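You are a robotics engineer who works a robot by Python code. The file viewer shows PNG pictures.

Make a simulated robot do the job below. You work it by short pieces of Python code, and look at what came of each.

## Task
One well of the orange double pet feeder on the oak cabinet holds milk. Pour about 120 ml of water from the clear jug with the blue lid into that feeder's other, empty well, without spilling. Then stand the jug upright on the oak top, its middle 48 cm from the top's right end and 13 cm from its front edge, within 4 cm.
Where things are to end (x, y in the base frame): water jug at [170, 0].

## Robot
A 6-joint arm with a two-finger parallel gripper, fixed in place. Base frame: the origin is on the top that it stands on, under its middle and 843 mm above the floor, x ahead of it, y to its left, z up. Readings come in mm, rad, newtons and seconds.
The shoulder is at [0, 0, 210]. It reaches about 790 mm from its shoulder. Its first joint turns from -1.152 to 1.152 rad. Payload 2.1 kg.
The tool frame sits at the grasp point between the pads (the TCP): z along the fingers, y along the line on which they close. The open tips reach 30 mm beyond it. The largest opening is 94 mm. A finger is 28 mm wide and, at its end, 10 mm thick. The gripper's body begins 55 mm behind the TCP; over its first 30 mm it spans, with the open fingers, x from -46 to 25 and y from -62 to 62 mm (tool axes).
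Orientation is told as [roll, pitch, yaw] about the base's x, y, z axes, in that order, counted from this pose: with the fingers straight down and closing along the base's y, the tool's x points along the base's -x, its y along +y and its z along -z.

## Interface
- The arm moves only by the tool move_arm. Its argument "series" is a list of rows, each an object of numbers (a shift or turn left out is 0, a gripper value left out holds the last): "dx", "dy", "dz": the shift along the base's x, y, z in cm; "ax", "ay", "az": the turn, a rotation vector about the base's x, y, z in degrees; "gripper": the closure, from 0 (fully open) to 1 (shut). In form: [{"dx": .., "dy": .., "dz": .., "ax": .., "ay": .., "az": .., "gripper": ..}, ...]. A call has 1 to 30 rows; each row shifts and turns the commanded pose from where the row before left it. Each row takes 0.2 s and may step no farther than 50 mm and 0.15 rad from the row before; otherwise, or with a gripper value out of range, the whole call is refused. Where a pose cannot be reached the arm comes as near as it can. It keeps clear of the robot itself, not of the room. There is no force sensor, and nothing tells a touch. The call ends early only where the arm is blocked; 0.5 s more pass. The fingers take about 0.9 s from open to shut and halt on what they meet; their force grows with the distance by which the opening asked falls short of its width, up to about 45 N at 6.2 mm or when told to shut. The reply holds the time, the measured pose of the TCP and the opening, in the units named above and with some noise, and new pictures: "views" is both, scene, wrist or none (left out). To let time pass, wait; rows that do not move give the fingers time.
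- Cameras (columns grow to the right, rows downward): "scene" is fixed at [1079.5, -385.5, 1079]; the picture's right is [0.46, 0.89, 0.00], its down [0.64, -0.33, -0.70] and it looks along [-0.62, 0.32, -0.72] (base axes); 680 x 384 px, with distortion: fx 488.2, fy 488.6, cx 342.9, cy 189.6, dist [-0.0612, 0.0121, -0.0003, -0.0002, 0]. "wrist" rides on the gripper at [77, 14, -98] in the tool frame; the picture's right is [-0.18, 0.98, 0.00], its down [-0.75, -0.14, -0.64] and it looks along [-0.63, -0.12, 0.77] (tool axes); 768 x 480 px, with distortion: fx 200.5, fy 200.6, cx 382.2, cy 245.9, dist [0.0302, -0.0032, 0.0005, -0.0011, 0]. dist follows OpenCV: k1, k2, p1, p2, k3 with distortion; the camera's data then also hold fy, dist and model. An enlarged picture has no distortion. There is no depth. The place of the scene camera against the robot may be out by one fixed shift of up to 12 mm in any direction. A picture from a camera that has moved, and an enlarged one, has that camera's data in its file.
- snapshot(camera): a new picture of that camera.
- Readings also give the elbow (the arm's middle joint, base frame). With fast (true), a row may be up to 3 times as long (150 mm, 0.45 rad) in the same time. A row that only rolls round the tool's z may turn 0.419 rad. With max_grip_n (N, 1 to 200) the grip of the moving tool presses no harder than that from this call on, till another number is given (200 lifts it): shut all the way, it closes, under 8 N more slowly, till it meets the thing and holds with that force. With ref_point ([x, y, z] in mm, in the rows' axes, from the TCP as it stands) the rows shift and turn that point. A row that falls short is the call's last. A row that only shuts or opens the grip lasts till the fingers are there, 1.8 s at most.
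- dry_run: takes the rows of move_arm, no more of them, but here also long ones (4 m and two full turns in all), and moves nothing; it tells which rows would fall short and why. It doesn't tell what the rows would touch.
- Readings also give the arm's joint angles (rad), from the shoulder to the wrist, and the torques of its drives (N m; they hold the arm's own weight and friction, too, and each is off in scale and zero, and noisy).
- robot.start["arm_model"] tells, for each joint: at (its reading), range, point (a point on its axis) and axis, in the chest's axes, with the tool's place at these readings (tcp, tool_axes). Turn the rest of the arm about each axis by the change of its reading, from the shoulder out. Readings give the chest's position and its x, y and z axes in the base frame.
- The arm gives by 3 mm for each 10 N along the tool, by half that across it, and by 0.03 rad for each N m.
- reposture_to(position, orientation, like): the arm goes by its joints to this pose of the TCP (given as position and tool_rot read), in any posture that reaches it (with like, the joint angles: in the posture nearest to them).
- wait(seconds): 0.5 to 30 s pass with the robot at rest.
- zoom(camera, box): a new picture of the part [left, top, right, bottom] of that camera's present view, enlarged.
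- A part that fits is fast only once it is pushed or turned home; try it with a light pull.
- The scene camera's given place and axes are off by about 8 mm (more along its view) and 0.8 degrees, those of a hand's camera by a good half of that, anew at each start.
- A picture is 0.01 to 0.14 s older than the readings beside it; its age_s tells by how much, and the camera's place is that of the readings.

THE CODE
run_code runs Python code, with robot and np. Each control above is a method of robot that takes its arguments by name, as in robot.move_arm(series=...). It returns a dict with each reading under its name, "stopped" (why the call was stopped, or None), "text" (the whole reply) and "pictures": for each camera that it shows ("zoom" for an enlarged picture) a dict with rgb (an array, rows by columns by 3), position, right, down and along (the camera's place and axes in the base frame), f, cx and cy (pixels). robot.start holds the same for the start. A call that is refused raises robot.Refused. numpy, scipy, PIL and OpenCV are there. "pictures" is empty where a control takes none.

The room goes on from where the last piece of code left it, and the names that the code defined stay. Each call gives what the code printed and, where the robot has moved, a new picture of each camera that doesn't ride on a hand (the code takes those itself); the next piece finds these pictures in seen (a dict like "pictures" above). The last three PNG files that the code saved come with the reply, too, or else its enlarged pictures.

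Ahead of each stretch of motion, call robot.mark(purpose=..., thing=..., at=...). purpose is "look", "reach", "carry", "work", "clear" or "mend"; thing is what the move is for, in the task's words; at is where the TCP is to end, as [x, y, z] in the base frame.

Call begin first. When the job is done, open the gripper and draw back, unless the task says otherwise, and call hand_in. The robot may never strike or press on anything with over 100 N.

Request:
begin()

```text
The code runs in /workdir/runs/start0.
clock: 0.0
position: [287.5, -139.4, 310.0]
tool_rot: [-0.002, -0.001, -0.001]
width: 93.9
joint angles: [0.452, -0.106, 0.0, 1.379, -0.002, 1.569, -0.45]
joint torques: [0.03, -4.24, -0.2, -7.21, -0.04, 0.03, 0.01]
elbow: [-24.1, 12.8, 460.7]
chest position: [0.3, 0.6, 210.0]
chest axes: [[1.0, 0.0, 0.0], [0.0, 1.0, 0.0], [0.0, 0.0, 1.0]]
at 0 s; pictures: scene
```

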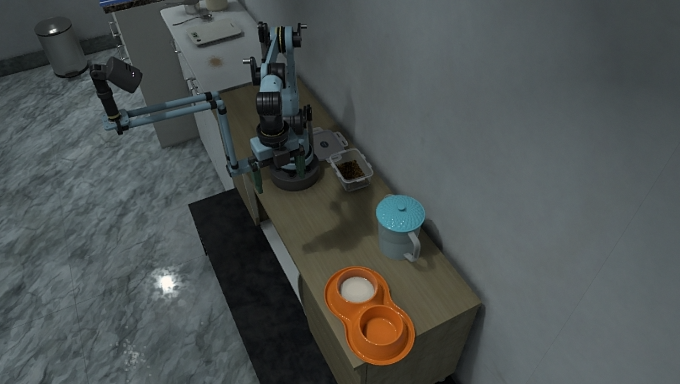

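```python
print({k:v for k,v in robot.start.items() if k not in('pictures',)})
for k,p in robot.start['pictures'].items():
    print(k,{a:b for a,b in p.items() if a!='rgb'})
from PIL import Image
def sv(p,name):
    Image.fromarray(np.asarray(p['rgb']).astype('uint8')).save(name)
z1=robot.zoom(camera='scene',box=[350,180,460,280]); 
print(z1['text']); print({a:b for a,b in z1['pictures']['zoom'].items() if a!='rgb'}, z1['pictures']['zoom']['rgb'].shape)
z2=robot.zoom(camera='scene',box=[300,250,490,384])
w=robot.snapshot(camera='wrist')
sv(z1['pictures']['zoom'],'z1.png');sv(z2['pictures']['zoom'],'z2.png');sv(w['pictures']['wrist'],'w.png')
print({a:b for a,b in w['pictures']['wrist'].items() if a!='rgb'})
```

```text
{'stopped': None, 'text': 'clock: 0.0\nposition: [287.5, -139.4, 310.0]\ntool_rot: [-0.002, -0.001, -0.001]\nwidth: 93.9\njoint angles: [0.452, -0.106, 0.0, 1.379, -0.002, 1.569, -0.45]\njoint torques: [0.03, -4.24, -0.2, -7.21, -0.04, 0.03, 0.01]\nelbow: [-24.1, 12.8, 460.7]\nchest position: [0.3, 0.6, 210.0]\nchest axes: [[1.0, 0.0, 0.0], [0.0, 1.0, 0.0], [0.0, 0.0, 1.0]]', 'clock': 0.0, 'position': [287.5, -139.4, 310.0], 'tool_rot': [-0.002, -0.001, -0.001], 'width': 93.9, 'joint angles': [0.452, -0.106, 0.0, 1.379, -0.002, 1.569, -0.45], 'joint torques': [0.03, -4.24, -0.2, -7.21, -0.04, 0.03, 0.01], 'elbow': [-24.1, 12.8, 460.7], 'chest position': [0.3, 0.6, 210.0], 'chest axes': [[1.0, 0.0, 0.0], [0.0, 1.0, 0.0], [0.0, 0.0, 1.0]], 'arm_model': {'at': [0.45187, -0.10559, 0.0, 1.37881, -0.0014, 1.56992, -0.45099], 'range': [[-1.11701, 1.11701], [-0.90757, 1.46608], [0.0, 0.0], [0.48869, 2.9147], [-2.86234, 2.86234], [-2.00713, 2.00713], [-3.00197, 3.00197]], 'point': [[0.0, 0.0, -110.0], [0.0, 0.0, 0.0], [-7.1, 3.5, 74.6], [-23.7, 11.5, 248.6], [197.1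, -95.7, 296.3], [287.0, -139.3, 296.3], [287.0, -139.4, 235.3]], 'axis': [[0.0, 0.0, -1.0], [0.0, 0.0, 0.0], [0.0, 0.0, 0.0], [0.0, 0.0, 0.0], [0.8996, -0.4367, 0.0], [0.4367, 0.8996, -0.0014], [0.0003, -0.0016, -1.0]], 'slides': [False, False, False, False, False, False, False], 'tcp': [287.1, -139.6, 100.3], 'tool_axes': [[-1.0, 0.001, -0.0003], [0.001, 1.0, -0.0016], [0.0003, -0.0016, -1.0]]}}
scene {'position': array([1079.5, -385.5, 1079. ]), 'right': array([0.4551, 0.8904, 0.    ]), 'down': array([ 0.6398, -0.327 , -0.6955]), 'along': array([-0.6193,  0.3165, -0.7185]), 'f': 488.2, 'cx': 342.9, 'cy': 189.6, 'fy': 488.6, 'dist': array([-0.0612,  0.0121, -0.0003, -0.0002,  0.    ]), 'model': 'radial', 'age_s': 0.031}
wrist {'position': array([ 210.2, -124.7,  408.2]), 'right': array([ 0.1845,  0.9828, -0.0019]), 'down': array([ 0.754 , -0.1402,  0.6417]), 'along': array([ 0.6305, -0.1198, -0.7669]), 'f': 200.5, 'cx': 382.2, 'cy': 245.9, 'fy': 200.6, 'dist': array([ 0.0302, -0.0032,  0.0005, -0.0011,  0.    ]), 'model': 'radial', 'age_s': 0.044}
3.83 times; it has an f, cx and cy of its own
{'position': array([1079.5, -385.5, 1079. ]), 'right': array([0.4551, 0.8904, 0.    ]), 'down': array([ 0.6398, -0.327 , -0.6955]), 'along': array([-0.6193,  0.3165, -0.7185]), 'f': 1869.3, 'cx': 100.8, 'cy': 36.7, 'age_s': 0.031} (385, 680, 3)
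{'position': array([ 210.2, -124.7,  408.2]), 'right': array([ 0.1845,  0.9828, -0.0019]), 'down': array([ 0.754 , -0.1402,  0.6417]), 'along': array([ 0.6305, -0.1198, -0.7669]), 'f': 200.5, 'cx': 382.2, 'cy': 245.9, 'fy': 200.6, 'dist': array([ 0.0302, -0.0032,  0.0005, -0.0011,  0.    ]), 'model': 'radial', 'age_s': 0.044}
at 0 s; pictures: z1.png, z2.png, w.png
```

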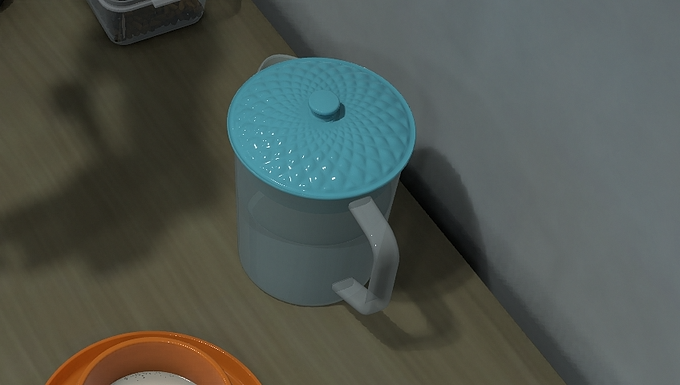

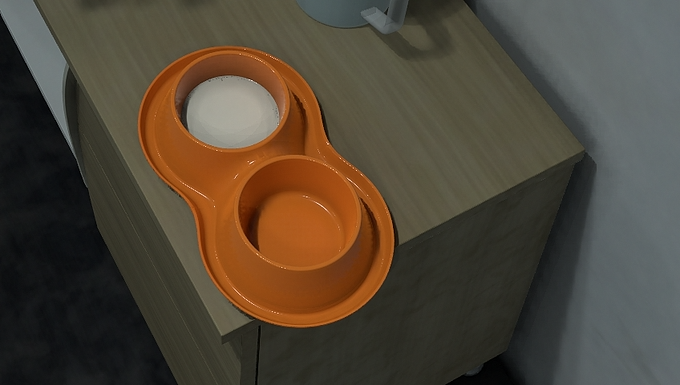

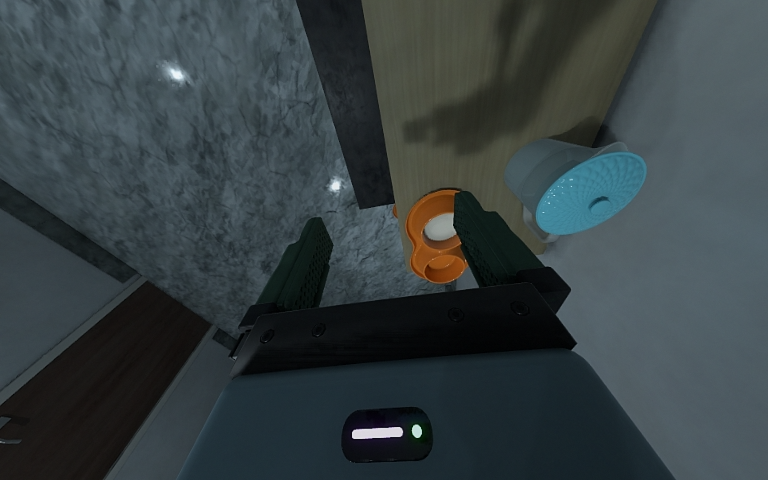

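```python
import cv2
def ray(p,u,v):
    if 'dist' in p and p.get('dist') is not None:
        K=np.array([[p['f'],0,p['cx']],[0,p.get('fy',p['f']),p['cy']],[0,0,1]])
        x,y=cv2.undistortPointsIter(np.array([[[u,v]]],float),K,np.array(p['dist'],float),None,None,(3,100,1e-9))[0,0]
    else:
        x=(u-p['cx'])/p['f'];y=(v-p['cy'])/p['f']
    d=x*np.array(p['right'])+y*np.array(p['down'])+np.array(p['along'])
    return np.array(p['position'],float),d/np.linalg.norm(d)
def onz(p,u,v,z=0):
    o,d=ray(p,u,v); return o+d*(z-o[2])/d[2]
def proj(p,P):
    P=np.atleast_2d(P)-np.array(p['position'])
    c=np.stack([P@p['right'],P@p['down'],P@p['along']],1)
    if 'dist' in p and p.get('dist') is not None:
        K=np.array([[p['f'],0,p['cx']],[0,p.get('fy',p['f']),p['cy']],[0,0,1]])
        return cv2.projectPoints(c.astype(float),np.zeros(3),np.zeros(3),K,np.array(p['dist'],float))[0][:,0]
    return np.stack([c[:,0]/c[:,2]*p['f']+p['cx'],c[:,1]/c[:,2]*p['f']+p['cy']],1)
def tri(*rays):
    A=np.zeros((3,3));b=np.zeros(3)
    for o,d in rays:
        M=np.eye(3)-np.outer(d,d);A+=M;b+=M@o
    P=np.linalg.solve(A,b)
    return P,[np.linalg.norm(np.cross(P-o,d)) for o,d in rays]
S0=robot.start['pictures']['scene']; Z1=z1['pictures']['zoom'];Z2=z2['pictures']['zoom'];W0=w['pictures']['wrist']
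Z3=robot.zoom(camera='wrist',box=[490,120,660,260])['pictures']['zoom']
Z4=robot.zoom(camera='wrist',box=[370,175,520,295])['pictures']['zoom']
Z5=robot.zoom(camera='scene',box=[200,60,420,220])['pictures']['zoom']
sv(Z3,'z3.png');sv(Z4,'z4.png');sv(Z5,'z5.png')
for u,v in [(585,151),(221,337),(67,62),(478,12)]: print(onz(Z2,u,v))
print(tri(ray(Z1,324,101),ray(W0,601,207)))
```

```text
[664.26181129 221.49885987   0.        ]
[ 666.78297806 -147.17784873    0.        ]
[ 366.85395258 -151.8309092     0.        ]
[494.84851679 225.92248045   0.        ]
(array([400.981422  , 132.74988834, 157.94633637]), [np.float64(7.034223488252133), np.float64(7.034223488252247)])
at 0 s; pictures: z3.png, z4.png, z5.png
```

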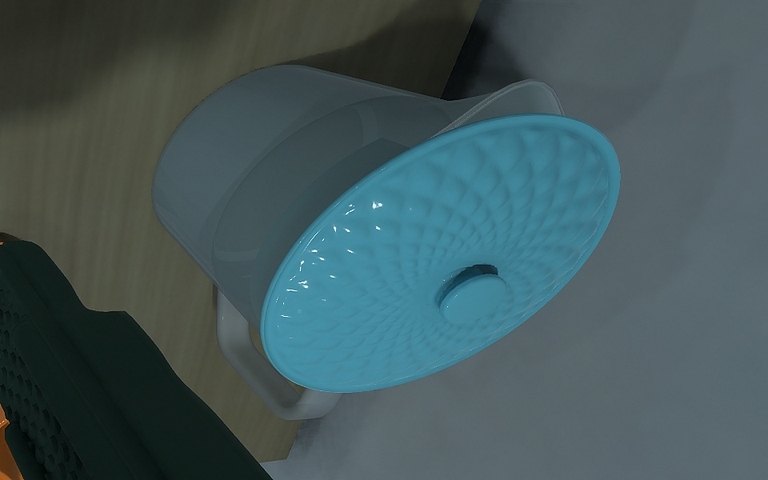

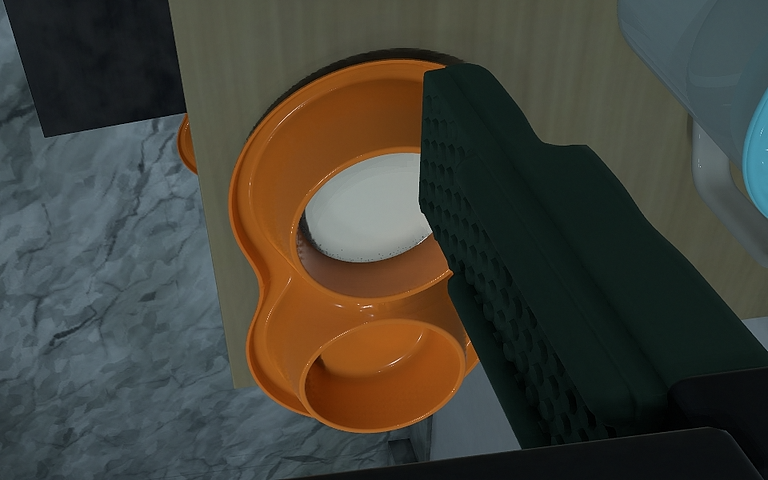

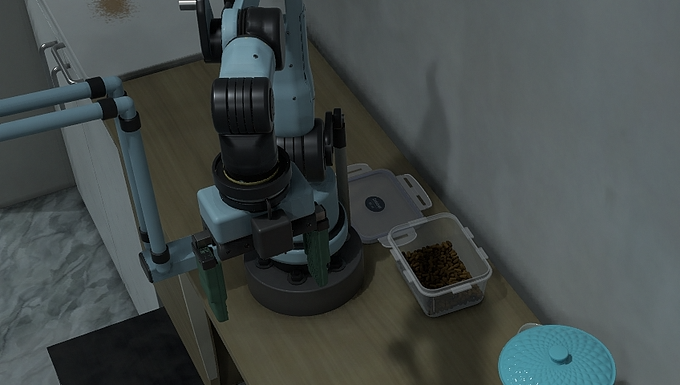

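```python
def zm(cam,box): return robot.zoom(camera=cam,box=box)['pictures']['zoom']
def up(p,name,box=None,s=2,gamma=1.0):
    im=np.asarray(p['rgb']).astype('uint8')
    if box: im=im[box[1]:box[3],box[0]:box[2]]
    im=(255*(im/255.)**gamma).astype('uint8')
    Image.fromarray(cv2.resize(im,None,fx=s,fy=s,interpolation=cv2.INTER_CUBIC)).save(name)
Z6=zm('scene',[345,205,458,269]); up(Z6,'z6.png',s=2,gamma=0.75)
Z7=zm('scene',[228,134,341,198]); up(Z7,'z7.png',s=2,gamma=0.7)
Z8=zm('wrist',[480,175,608,255]); up(Z8,'z8.png',s=2,gamma=0.75)
```

```text
at 0 s; pictures: z6.png, z7.png, z8.png
```

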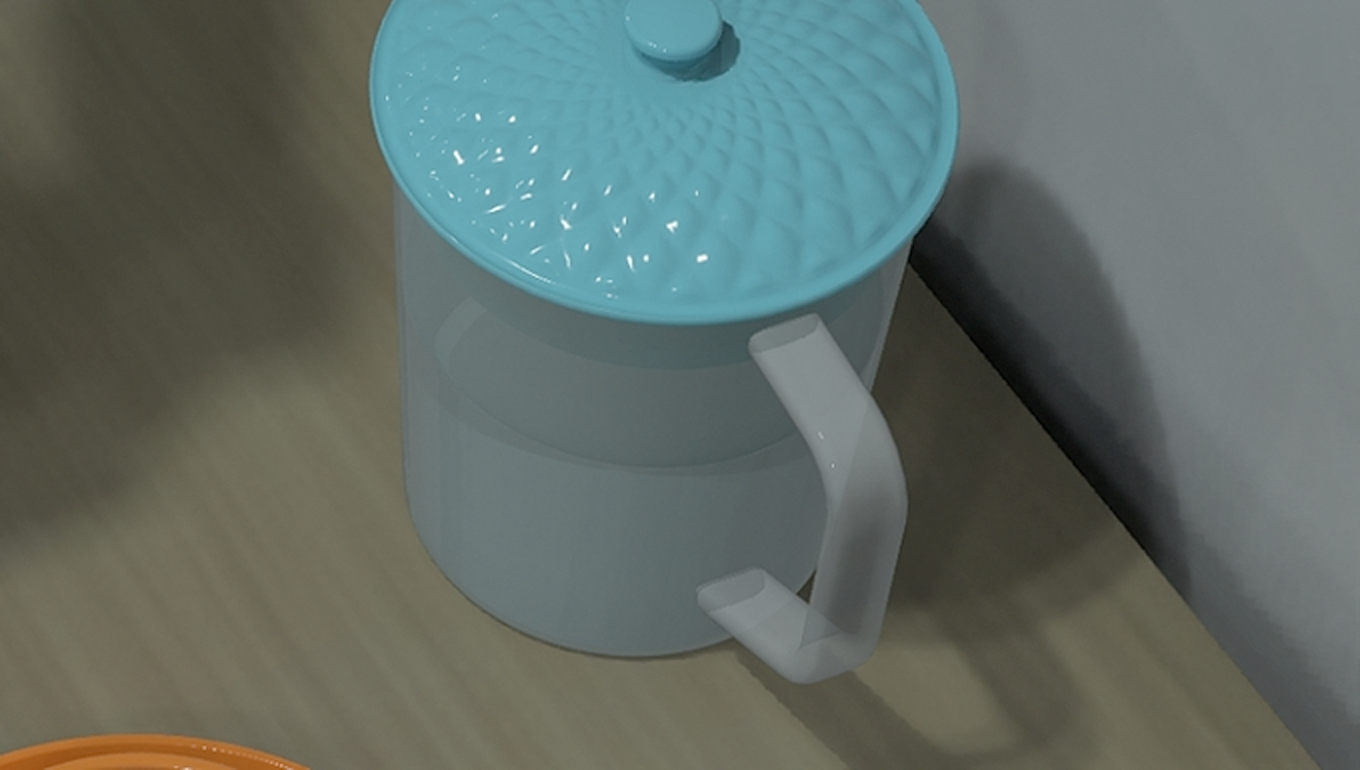

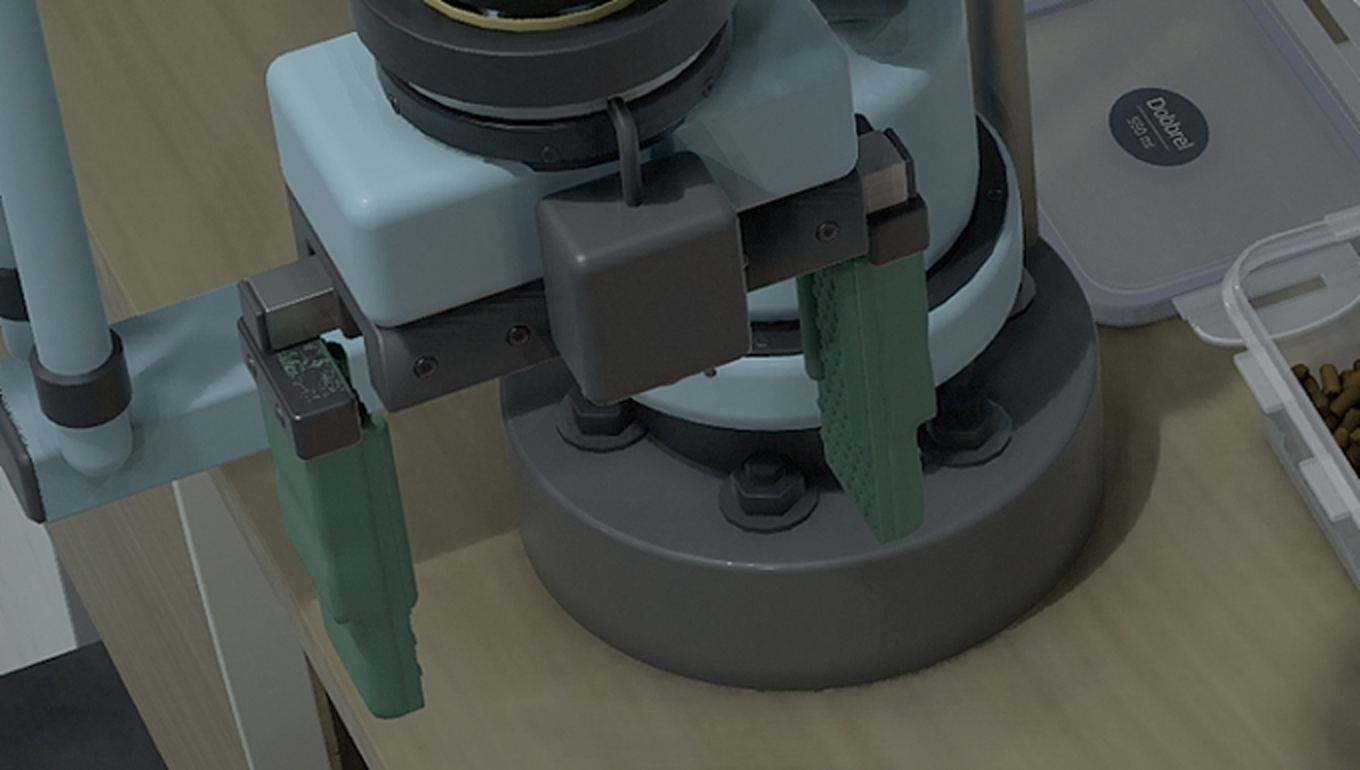

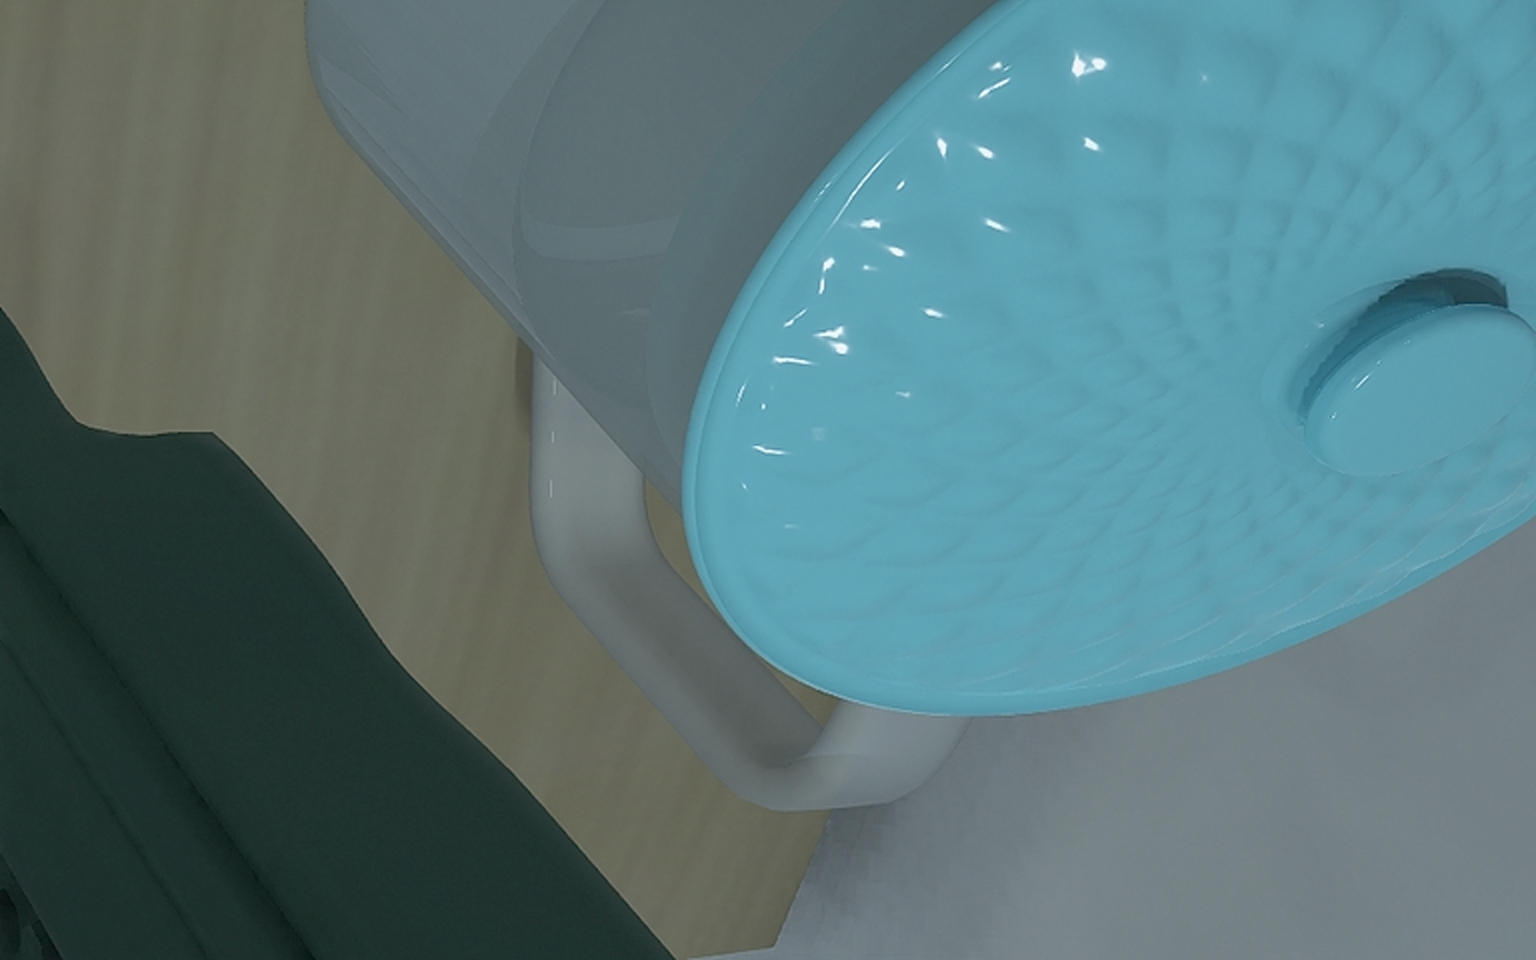

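```python
from scipy.optimize import least_squares
from scipy.spatial.transform import Rotation as Rot
from scipy.ndimage import map_coordinates, gaussian_filter
def corr(p,c):
    q=dict(p); R=Rot.from_rotvec(c[3:6]).as_matrix()
    q['position']=np.array(p['position'])+c[:3]
    for k in('right','down','along'): q[k]=R@np.array(p[k])
    return q
def mask_contour(p,lo,hi,n=60):
    hsv=cv2.cvtColor(np.asarray(p['rgb']).astype('uint8'),cv2.COLOR_RGB2HSV)
    m=cv2.inRange(hsv,np.array(lo),np.array(hi))
    m=cv2.morphologyEx(m,cv2.MORPH_OPEN,np.ones((3,3),'uint8'))
    c=max(cv2.findContours(m,cv2.RETR_EXTERNAL,cv2.CHAIN_APPROX_NONE)[0],key=cv2.contourArea)[:,0]
    return c[np.linspace(0,len(c)-1,n).astype(int)].astype(float)
lid1=mask_contour(Z1,(85,100,85),(105,255,255)); lid3=mask_contour(Z3,(85,110,95),(105,255,255))
print(lid1[::6],lid3[::6])
Z9=zm('scene',[312,260,425,324]); Z10=zm('scene',[325,300,438,368])
up(Z9,'z9.png');up(Z10,'z10.png');up(Z4,'z4.png',gamma=0.8)
```

```text
[[307.  57.]
 [260.  71.]
 [228. 116.]
 [243. 164.]
 [291. 194.]
 [339. 198.]
 [387. 182.]
 [415. 136.]
 [395.  89.]
 [348.  62.]] [[541. 113.]
 [453. 130.]
 [364. 177.]
 [283. 259.]
 [264. 348.]
 [345. 391.]
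 [434. 372.]
 [523. 321.]
 [601. 237.]
 [613. 149.]]
at 0 s; pictures: z9.png, z10.png, z4.png
```

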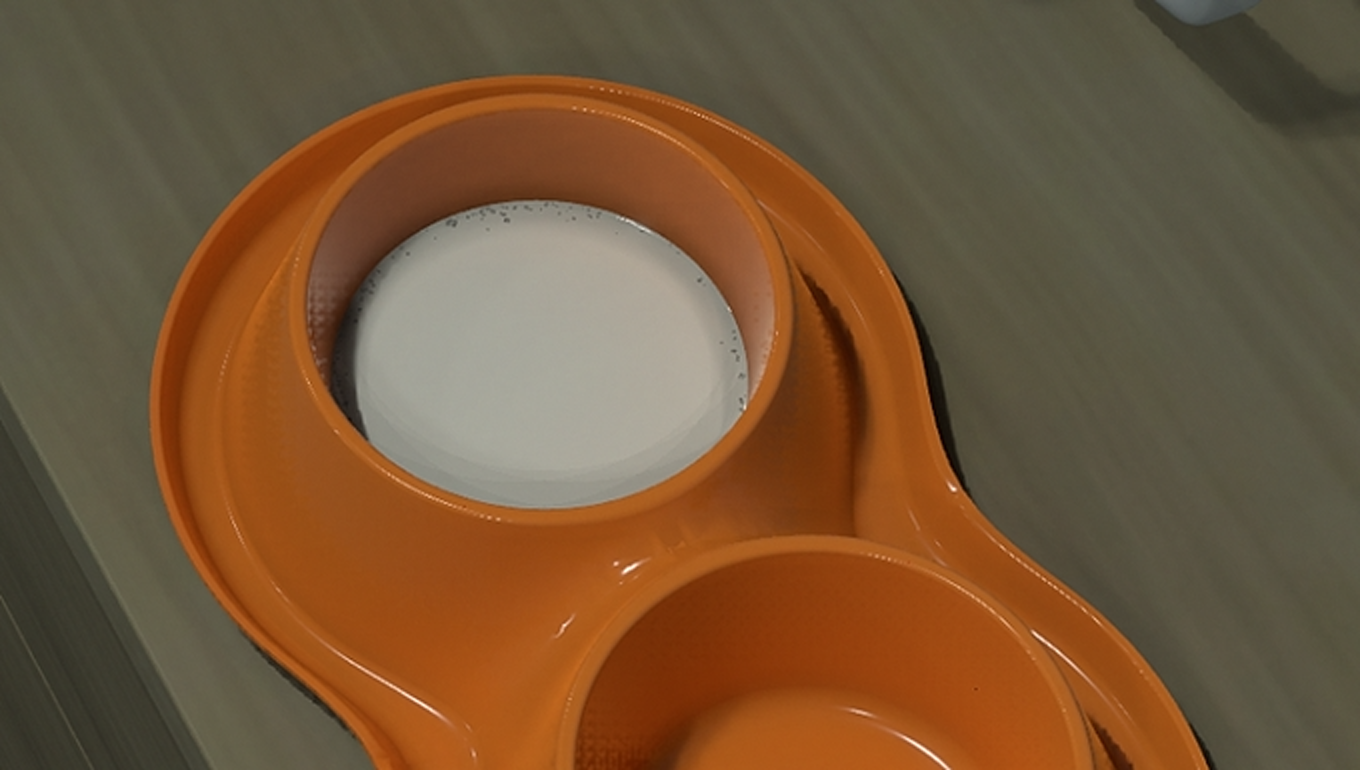

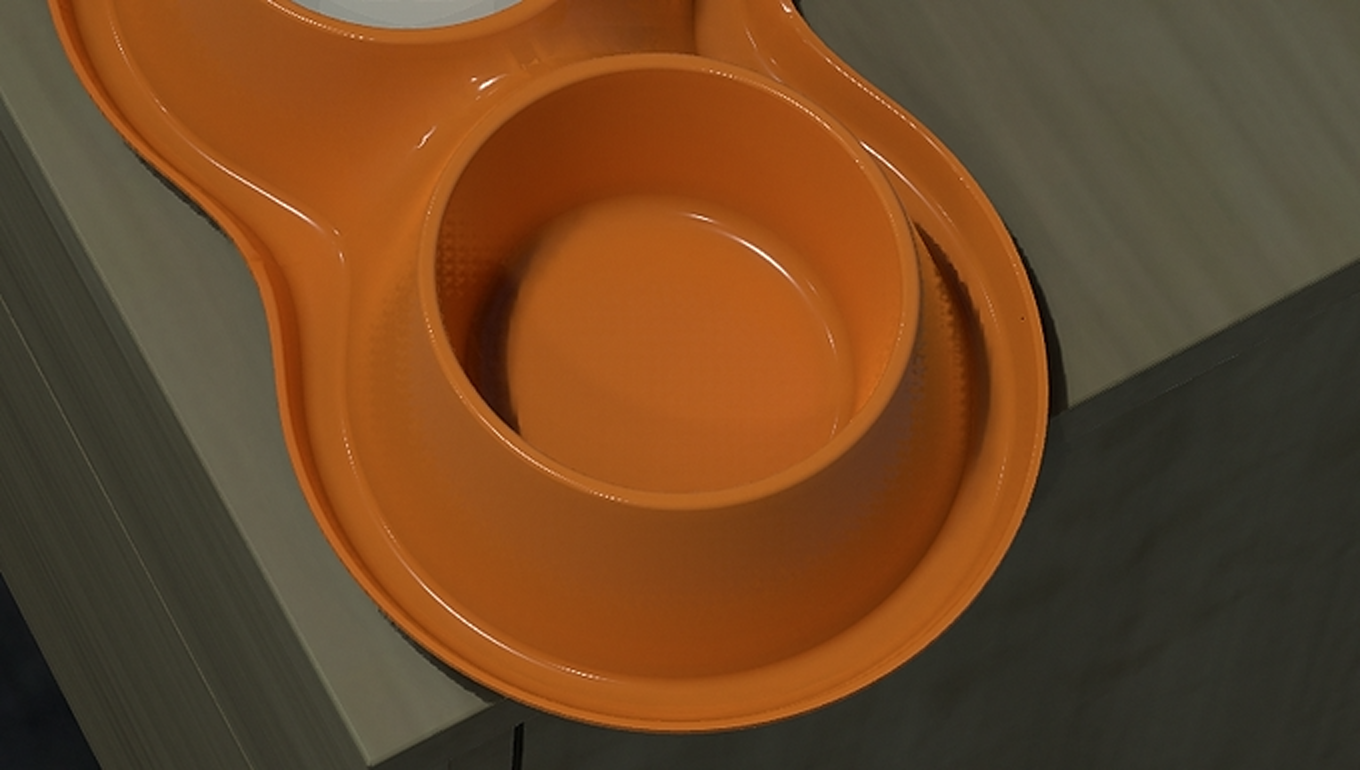

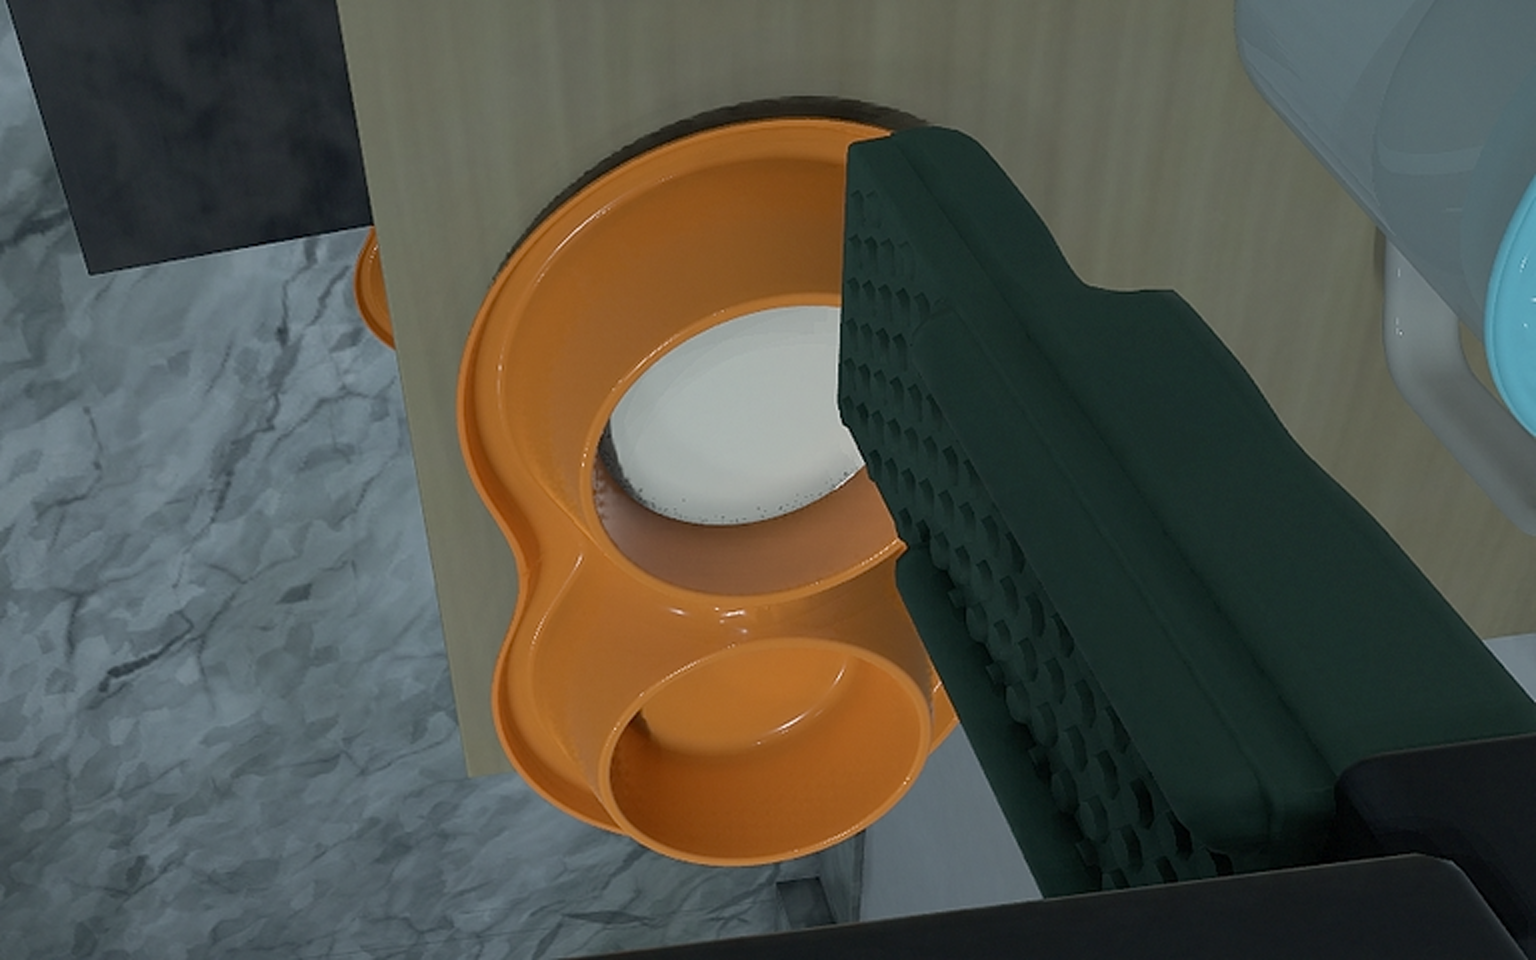

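```python
def H(l): return (np.array(l,float)+0.5)/2-0.5
obs=[] # (pic, cam, kind, name, pts)
obs+=[(Z1,'s','c','lid',lid1),(Z3,'w','c','lid',lid3)]
obs+=[(Z7,'s','c','base',H([(524,545),(545,595),(600,645),(680,678),(790,690),(900,678),(1000,630),(1070,560),(1100,495)]))]
obs+=[(Z6,'s','c','jb',H([(410,512),(440,568),(500,620),(560,646),(630,657),(700,648)]))]
obs+=[(Z3,'w','c','jb',np.array([(153,190),(160,158),(185,120),(220,90),(255,72),(285,65)],float))]
obs+=[(Z9,'s','c','w1',H([(540,94),(400,128),(320,202),(289,310),(320,412),(420,496),(550,525),(680,494),(770,408),(794,305),(755,197),(660,118)]))]
obs+=[(Z10,'s','c','w2',H([(660,54),(530,86),(450,164),(419,270),(450,390),(550,478),(685,510),(810,479),(895,392),(920,280),(875,162),(780,81)]))]
obs+=[(Z4,'w','c','w1',H([(820,293),(720,312),(630,374),(581,480),(610,558),(735,606),(840,584),(900,551)]))]
obs+=[(Z4,'w','c','w2',H([(790,637),(700,657),(630,708),(599,780),(640,843),(735,867),(850,838),(915,783),(932,725),(890,660)]))]
obs+=[(Z10,'s','p','c1',H([(371,766)])),(Z4,'w','p','c1',H([(470,777)])),(Z2,'s','p','c2',np.array([(585,151.)])),(Z8,'w','p','c2',H([(775,946)]))]
obs+=[(Z10,'s','l','front',H([(10,118),(200,455)])),(Z2,'s','l','front',np.array([(35,2.),(67,62)])),(Z7,'s','l','front',H([(380,765),(305,610)])),(Z4,'w','l','front',H([(336,2),(396,350)])),(W0,'w','l','front',np.array([(362,2.)]))]
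obs+=[(Z1,'s','l','back',np.array([(570,384.),(487,284),(402,182),(297,55),(253,2)])),(Z3,'w','l','back',np.array([(481,2.),(442,97)])),(W0,'w','l','back',np.array([(657,2.)]))]
obs+=[(Z6,'s','p','knob',H([(674,14)])),(Z8,'w','p','knob',H([(1427,389)]))]
# finger tip inner edge points
names=['lx','ly','lz','lr','br','jr','w1x','w1y','w2x','w2y','wz','wr','xe','yf','yb','rot','kz']
x0=np.r_[np.zeros(12),400,133,145,57,85,50,490,-60,610,-55,50,48,655,-140,230,0,160]
def res(x,full=False):
    cs=np.r_[x[:3],x[3:6]/1000];cw=np.r_[x[6:9],x[9:12]/1000];v=dict(zip(names,x[12:]));r=[];rr={}
    C={'lid':(v['lx'],v['ly'],v['lz'],v['lr']),'base':(0,0,0,v['br']),'jb':(v['lx'],v['ly'],1.5,v['jr']),'w1':(v['w1x'],v['w1y'],v['wz'],v['wr']),'w2':(v['w2x'],v['w2y'],v['wz'],v['wr'])}
    a=v['rot']/1000;ex=np.array([np.cos(a),np.sin(a),0]);ey=np.array([-np.sin(a),np.cos(a),0])
    P={'c1':v['xe']*ex+v['yf']*ey,'c2':v['xe']*ex+v['yb']*ey,'knob':np.array([v['lx'],v['ly'],v['kz']])}
    for p,cam,kind,nm,pts in obs:
        q=corr(p,cs if cam=='s' else cw);e=[]
        for u,vv in pts:
            if kind=='c':
                c=C[nm];X=onz(q,u,vv,c[2]);e.append((np.hypot(X[0]-c[0],X[1]-c[1])-c[3])*(0.5 if nm=='lid' else 1))
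            elif kind=='l':
                X=onz(q,u,vv,0);e.append((X@ey-(v['yf'] if nm=='front' else v['yb']))*0.7)
            else:
                X=onz(q,u,vv,P[nm][2]);e+=list((X-P[nm])[:2])
        r+=[t/0.7 for t in e];rr[(cam,nm,len(rr))]=np.round(np.sqrt(np.mean(np.square(e))),2)
    r+=list(x[:3]/8)+list(x[3:6]/9)+list(x[6:9]/2.7)+list(x[9:12]/5)
    return (v,rr) if full else np.array(r)
f=least_squares(res,x0);print(np.round(f.x[:12],1));V,rr=res(f.x,True);print({k:round(a,1) for k,a in V.items()});print(rr)
print(np.round(np.sqrt(np.diag(np.linalg.inv(f.jac.T@f.jac))),1))
CS=np.r_[f.x[:3],f.x[3:6]/1000];CW=np.r_[f.x[6:9],f.x[9:12]/1000]
```

```text
[-1.5 13.9  5.2 -3.8  6.5 -1.  -3.3 -2.   0.1  6.2 -0.2 -2.5]
{'lx': np.float64(397.3), 'ly': np.float64(137.4), 'lz': np.float64(138.7), 'lr': np.float64(63.4), 'br': np.float64(78.1), 'jr': np.float64(48.7), 'w1x': np.float64(489.7), 'w1y': np.float64(-38.1), 'w2x': np.float64(610.1), 'w2y': np.float64(-40.0), 'wz': np.float64(50.8), 'wr': np.float64(52.8), 'xe': np.float64(654.9), 'yf': np.float64(-138.0), 'yb': np.float64(233.8), 'rot': np.float64(4.1), 'kz': np.float64(163.4)}
{('s', 'lid', 0): np.float64(0.24), ('w', 'lid', 1): np.float64(0.17), ('s', 'base', 2): np.float64(0.58), ('s', 'jb', 3): np.float64(0.25), ('w', 'jb', 4): np.float64(0.48), ('s', 'w1', 5): np.float64(0.22), ('s', 'w2', 6): np.float64(0.29), ('w', 'w1', 7): np.float64(0.27), ('w', 'w2', 8): np.float64(0.42), ('s', 'c1', 9): np.float64(0.73), ('w', 'c1', 10): np.float64(0.47), ('s', 'c2', 11): np.float64(1.13), ('w', 'c2', 12): np.float64(0.7), ('s', 'front', 13): np.float64(0.48), ('s', 'front', 14): np.float64(1.73), ('s', 'front', 15): np.float64(1.04), ('w', 'front', 16): np.float64(0.33), ('w', 'front', 17): np.float64(0.15), ('s',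 'back', 18): np.float64(0.87), ('w', 'back', 19): np.float64(0.24), ('w', 'back', 20): np.float64(0.01), ('s', 'knob', 21): np.float64(0.74), ('w', 'knob', 22): np.float64(0.6)}
[5.3 4.6 5.  2.6 2.6 3.7 1.4 1.3 1.7 1.7 1.7 3.8 1.9 1.7 0.8 0.3 0.6 0.5
 2.1 1.9 2.5 2.3 0.5 0.2 2.7 0.8 1.2 3.8 0.9]
at 0 s; pictures: none, as the robot has not moved
```

```python
J=np.array([V['lx'],V['ly'],0])
def cS(p): return corr(p,CS)
def cW(p): return corr(p,CW)
def oncone(q,u,v,r0=49.5,k=0.065,far=False):
    o,d=ray(q,u,v); ts=np.linspace(100,1500,14001);P=o+ts[:,None]*d
    g=np.hypot(P[:,0]-J[0],P[:,1]-J[1])-(r0+k*P[:,2]); i=np.where(g<0)[0]
    if len(i)==0: return None
    X=P[i[-1] if far else i[0]]; return np.round(X,1),round(np.degrees(np.arctan2(X[1]-J[1],X[0]-J[0])),1)
# silhouette: distance of rays from the axis
def sil(q,u,v):
    o,d=ray(q,u,v);t=((J-o)[:2]@d[:2])/(d[:2]@d[:2]);X=o+t*d;return round(np.hypot(*(X-J)[:2]),1),round(X[2],1)
for pt in H([(394,200),(400,340),(406,480),(911,245),(875,385)]): print('sil',sil(cS(Z6),*pt))
for pt in [(330,71),(390,87),(445,100),(175,237),(215,285),(250,320)]: print('silW',sil(cW(Z3),*pt))
for pt in H([(751,345),(820,318),(785,332),(699,598),(762,572),(731,588),(680,473),(560,455),(800,462),(680,369)]): print(oncone(cS(Z6),*pt))
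for pt in H([(513,235),(535,320),(590,10)]): print(oncone(cW(Z8),*pt))
for pt in [(300,130),(380,97),(240,190)]: print(oncone(cW(Z3),*pt))
Z11=zm('scene',[345,175,458,239]); up(Z11,'z11.png',s=2,gamma=0.75)
Z12=zm('wrist',[540,120,668,200]); up(Z12,'z12.png',s=2,gamma=0.75)
```

```text
sil (np.float64(56.4), np.float64(97.3))
sil (np.float64(52.8), np.float64(48.5))
sil (np.float64(49.1), np.float64(-3.0))
sil (np.float64(57.3), np.float64(103.9))
sil (np.float64(54.6), np.float64(54.2))
silW (np.float64(51.4), np.float64(14.3))
silW (np.float64(53.6), np.float64(54.8))
silW (np.float64(55.8), np.float64(85.4))
silW (np.float64(50.3), np.float64(12.6))
silW (np.float64(54.8), np.float64(66.3))
silW (np.float64(55.9), np.float64(101.7))
(array([453.5, 125.8, 121. ]), np.float64(-11.6))
(array([454.4, 142.4, 121.8]), np.float64(5.1))
(array([454.6, 133.5, 122.3]), np.float64(-3.9))
(array([447.1, 126.2,  24.4]), np.float64(-12.6))
(array([448.2, 142.1,  25.6]), np.float64(5.3))
(array([448.3, 133.9,  24.7]), np.float64(-3.8))
(array([447.4, 116.2,  76. ]), np.float64(-22.9))
(array([431.8,  95.2,  76.9]), np.float64(-50.7))
(array([450.2, 146.4,  65.3]), np.float64(9.7))
(array([448.3, 112. , 115.2]), np.float64(-26.5))
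(array([408.4,  83.9,  78.8]), np.float64(-78.3))
(array([421. ,  87.8,  82.9]), np.float64(-64.5))
(array([375.8,  87.3,  77.1]), np.float64(-113.2))
(array([351.2, 108. ,  79.7]), np.float64(-147.5))
(array([342.6, 137.6,  80.4]), np.float64(179.8))
(array([374.5,  87.5,  81.5]), np.float64(-114.6))
at 0 s; pictures: z11.png, z12.png
```

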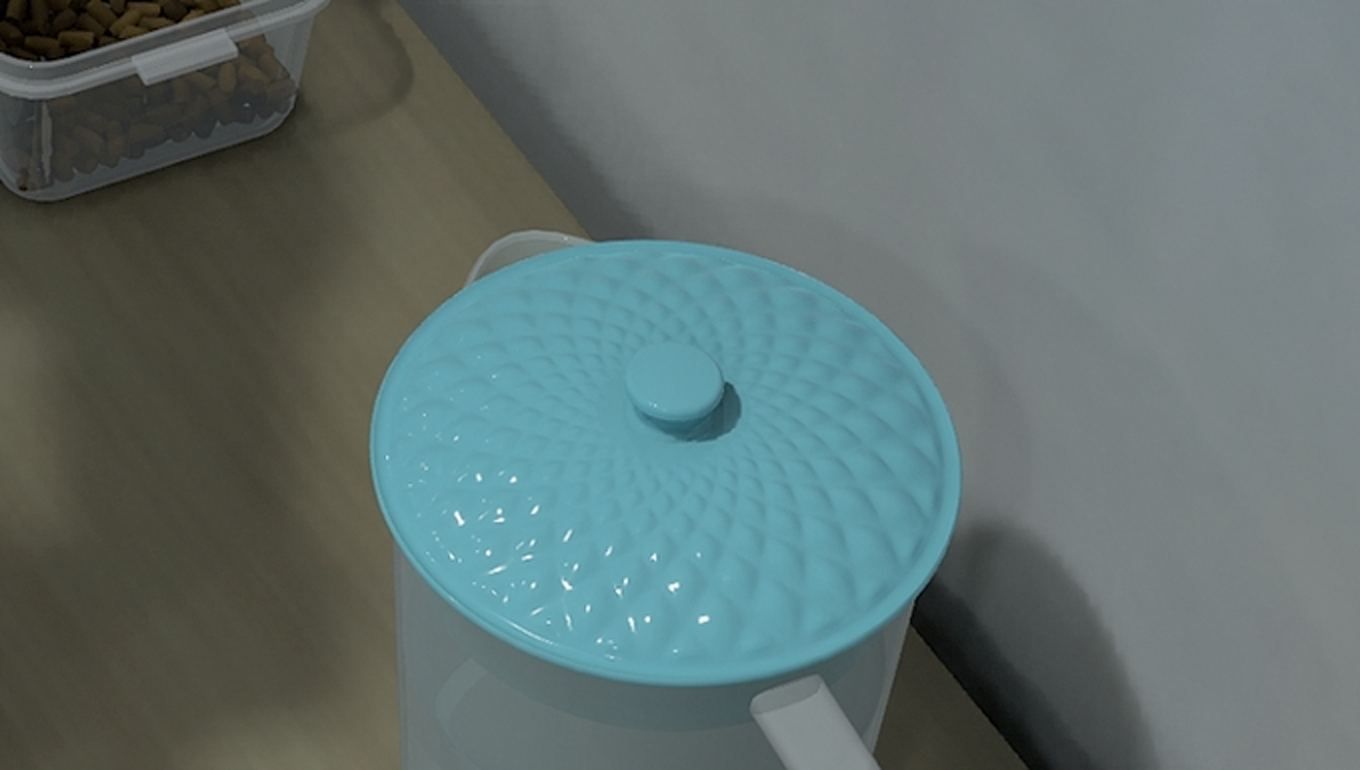

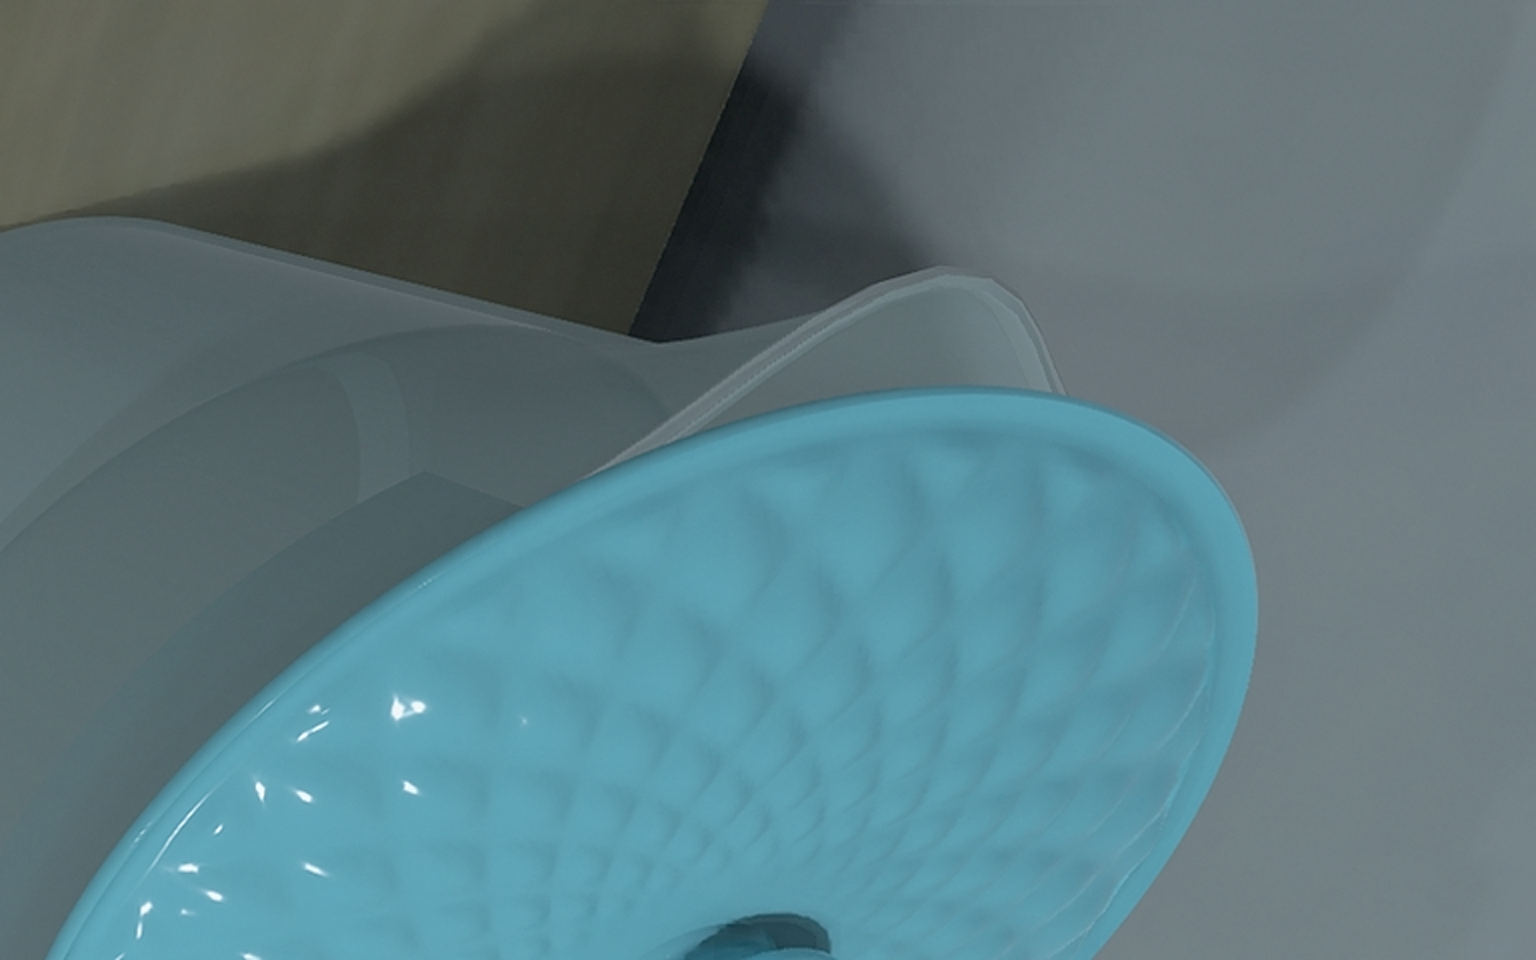

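```python
az=np.radians(-3.6);er=np.array([np.cos(az),np.sin(az),0]);et=np.array([-np.sin(az),np.cos(az),0]);ez=np.array([0,0,1.])
def onpl(q,u,v,t=0):
    o,d=ray(q,u,v);s=(t-(o-J)@et)/(d@et);X=o+s*d-J;return round(X@er,1),round(X[2],1)
print('scene -y side');
for pt in H([(751,348),(800,425),(827,480),(829,510),(818,580),(807,608),(699,600),(750,650),(790,680),(810,684)]): print(pt,onpl(cS(Z6),*pt,t=-8.5))
print('scene +y side');
for pt in H([(822,320),(860,380),(893,440),(906,500),(893,580),(878,650)]): print(pt,onpl(cS(Z6),*pt,t=8.5))
print('wrist -y side');
for pt in H([(533,360),(530,490),(552,580),(640,685),(735,785),(780,809),(885,802),(930,775)]): print(pt,onpl(cW(Z8),*pt,t=-8.5))
print('wrist +y side');
for pt in H([(644,475),(648,525),(665,560),(750,650),(820,725)]): print(pt,onpl(cW(Z8),*pt,t=8.5))
print('spout')
for pt in H([(945,267),(990,278),(1020,302),(660,343)]): print(pt,onpl(cW(Z12),*pt,t=0),np.round(onz(cW(Z12),*pt,z=135)-J,1))
for pt in H([(505,236),(530,231),(485,252)]): print(pt,onpl(cS(Z11),*pt,t=0),np.round(onz(cS(Z11),*pt,z=135)-J,1))
print(tri(ray(cW(Z12),*H([(990,278)])[0]),ray(cS(Z11),*H([(507,235)])[0])))
# container, lamp
for pt in [(430,317),(482,302),(460,213),(492,272),(423,296),(385,240)]: print(pt,np.round(onz(cS(Z5),*pt,0)),np.round(onz(cS(Z5),*pt,65)))
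for pt in [(152,280),(198,265),(140,255)]: print('lamp',pt,np.round(onz(cS(Z5),*pt,0)))
```

```text
scene -y side
[375.25 173.75] (np.float64(57.7), np.float64(121.3))
[399.75 212.25] (np.float64(79.1), np.float64(120.0))
[413.25 239.75] (np.float64(91.4), np.float64(115.8))
[414.25 254.75] (np.float64(93.7), np.float64(108.4))
[408.75 289.75] (np.float64(93.8), np.float64(84.3))
[403.25 303.75] (np.float64(91.5), np.float64(71.6))
[349.25 299.75] (np.float64(51.3), np.float64(25.0))
[374.75 324.75] (np.float64(73.3), np.float64(33.7))
[394.75 339.75] (np.float64(89.5), np.float64(43.1))
[404.75 341.75] (np.float64(96.9), np.float64(50.9))
scene +y side
[410.75 159.75] (np.float64(57.7), np.float64(122.3))
[429.75 189.75] (np.float64(74.3), np.float64(120.9))
[446.25 219.75] (np.float64(88.9), np.float64(117.6))
[452.75 249.75] (np.float64(96.7), np.float64(106.4))
[446.25 289.75] (np.float64(97.0), np.float64(79.1))
[438.75 324.75] (np.float64(96.1), np.float64(52.9))
wrist -y side
[266.25 179.75] (np.float64(67.6), np.float64(29.5))
[264.75 244.75] (np.float64(87.5), np.float64(40.2))
[275.75 289.75] (np.float64(97.7), np.float64(53.5))
[319.75 342.25] (np.float64(99.8), np.float64(81.8))
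[367.25 392.25] (np.float64(100.1), np.float64(108.3))
[389.75 404.25] (np.float64(97.1), np.float64(118.0))
[442.25 400.75] (np.float64(82.8), np.float64(134.0))
[464.75 387.25] (np.float64(74.2), np.float64(138.5))
wrist +y side
[321.75 237.25] (np.float64(85.1), np.float64(42.7))
[323.75 262.25] (np.float64(91.9), np.float64(48.1))
[332.25 279.75] (np.float64(94.7), np.float64(55.0))
[374.75 324.75] (np.float64(96.0), np.float64(80.1))
[409.75 362.25] (np.float64(97.2), np.float64(99.3))
spout
[472.25 133.25] (np.float64(-75.0), np.float64(137.7)) [-73.7   7.4 135. ]
[494.75 138.75] (np.float64(-75.1), np.float64(142.7)) [-71.6  12.5 135. ]
[509.75 150.75] (np.float64(-73.9), np.float64(146.9)) [-68.5  16.9 135. ]
[329.75 171.25] (np.float64(-60.6), np.float64(110.5)) [-71.1 -18.2 135. ]
[252.25 117.75] (np.float64(-74.6), np.float64(135.4)) [-74.8   4.9 135. ]
[264.75 115.25] (np.float64(-64.0), np.float64(147.2)) [-73.5  10.7 135. ]
[242.25 125.75] (np.float64(-82.8), np.float64(122.3)) [-72.6  -1.6 135. ]
(array([323.9527123 , 142.95604919, 138.95950318]), [np.float64(2.139882133267946), np.float64(2.139882133267878)])
(430, 317) [148. 113.   0.] [204.  84.  65.]
(482, 302) [155. 186.   0.] [210. 152.  65.]
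(460, 213) [-14. 245.   0.] [ 51. 208.  65.]
(492, 272) [112. 225.   0.] [170. 190.  65.]
(423, 296) [110. 122.   0.] [168.  93.  65.]
(385, 240) [-12. 126.   0.] [53. 96. 65.]
lamp (152, 280) [ -85. -186.    0.]
lamp (198, 265) [ -84. -121.    0.]
lamp (140, 255) [-140. -185.    0.]
at 0 s; pictures: none, as the robot has not moved
```

```python
R0=np.array([[0,0,1],[0,1,0],[-1,0,0.]])  # columns: tool x,y,z at zero wrist
Rx=lambda a:Rot.from_rotvec([a,0,0]).as_matrix();Ry=lambda a:Rot.from_rotvec([0,a,0]).as_matrix();Rz=lambda a:Rot.from_rotvec([0,0,a]).as_matrix()
D=np.diag([-1,1,-1.])
def Rof(rpy): return Rot.from_euler('xyz',rpy).as_matrix()@D
def ik(P,R):
    Wc=P-196*R[:,2];a=np.arctan2(Wc[1],Wc[0]);r=np.hypot(*Wc[:2]);h=Wc[2]-210;d=np.hypot(r,h)
    L1=250;L2=np.hypot(345.6,47.7)
    e=np.arctan2(h,r)+np.arccos((L1*L1+d*d-L2*L2)/(2*L1*d));E=L1*np.array([np.cos(e),np.sin(e)])
    fa=np.arctan2(h-E[1],r-E[0])-np.arctan2(47.7,345.6)
    M=(Rz(a)@Ry(-fa)).T@R@R0.T
    q=Rot.from_matrix(M).as_euler('XYX')
    return np.round(np.degrees([-a,np.pi/2-e,fa,*q]),0),np.round(Wc)
print(ik(np.array([287.5,-139.4,310]),D))
PITCH=np.radians(18)
# jug frame: x = towards handle, y = tangential, z = up
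zt=np.array([0,np.cos(PITCH),-np.sin(PITCH)]);yt=np.array([1.,0,0]);xt=np.cross(yt,zt)
Rjt=np.stack([xt,yt,zt],1);Pjt=np.array([95,0,81.])-9*zt
LIP=np.array([-75,0,136.])
def tool_of(Pj,Rj): return Pj+Rj@Pjt,Rj@Rjt
def jug_lip(L,yaw,tilt):
    Rj=Rz(np.radians(yaw))@Ry(-np.radians(tilt));return np.array(L)-Rj@LIP,Rj
print('grasp',tool_of(J,Rz(az))[0],ik(*tool_of(J,Rz(az))))
for yaw in(-45,-60,-75,-90,-105,-120):
    for t,lz in((0,200),(30,150),(45,110),(60,90)):
        L=np.array([610,-40,lz])+Rz(np.radians(yaw))@np.array([15,0,0])
        print(yaw,t,*ik(*tool_of(*jug_lip(L,yaw,t))))
for yaw in(10,0,-15,-30): print('place',yaw,*ik(*tool_of(np.array([174,-3,0]),Rz(np.radians(yaw)))))
# volume against tilt
g=np.mgrid[-78:62:1.,-62:62:1.,3.5:136:1.].reshape(3,-1).T
rr_=np.hypot(g[:,0],g[:,1]);an=np.abs(np.arctan2(g[:,1],-g[:,0]))
rin=47.7+0.072*g[:,2]+np.clip((g[:,2]-103)/33,0,1)*15*np.exp(-(an/0.33)**2)
G=g[rr_<rin]
print('V0',(G[:,2]<79).sum()/1000)
def Vcap(t,head=0):
    n=np.array([np.sin(np.radians(t)),0,np.cos(np.radians(t))]);return ((G-np.array([-73.5,0,136]))@n<head).sum()/1000
print([(t,round(Vcap(t))) for t in range(30,66,2)])
```

```text
(array([ 26.,  -6.,  -0.,  -0.,  90., -26.]), array([ 288., -139.,  506.]))
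grasp [491.56995001 122.84473494  83.78115295] (array([  8.,  55., -45.,  74.,  80.,  46.]), array([480., -63., 144.]))
code8:8: RuntimeWarning: invalid value encountered in arccos
  e=np.arctan2(h,r)+np.arccos((L1*L1+d*d-L2*L2)/(2*L1*d));E=L1*np.array([np.cos(e),np.sin(e)])
numpy/linalg/_linalg.py:2431: RuntimeWarning: invalid value encountered in det
  r = _umath_linalg.det(a, signature=signature)
Traceback (most recent call last):
  File "code8", line 26, in <module>
    print(yaw,t,*ik(*tool_of(*jug_lip(L,yaw,t))))
                 ~~^^^^^^^^^^^^^^^^^^^^^^^^^^^^^
  File "code8", line 11, in ik
    q=Rot.from_matrix(M).as_euler('XYX')
      ~~~~~~~~~~~~~~~^^^
numpy.linalg.LinAlgError: SVD did not converge
at 0 s; pictures: none, as the robot has not moved
```

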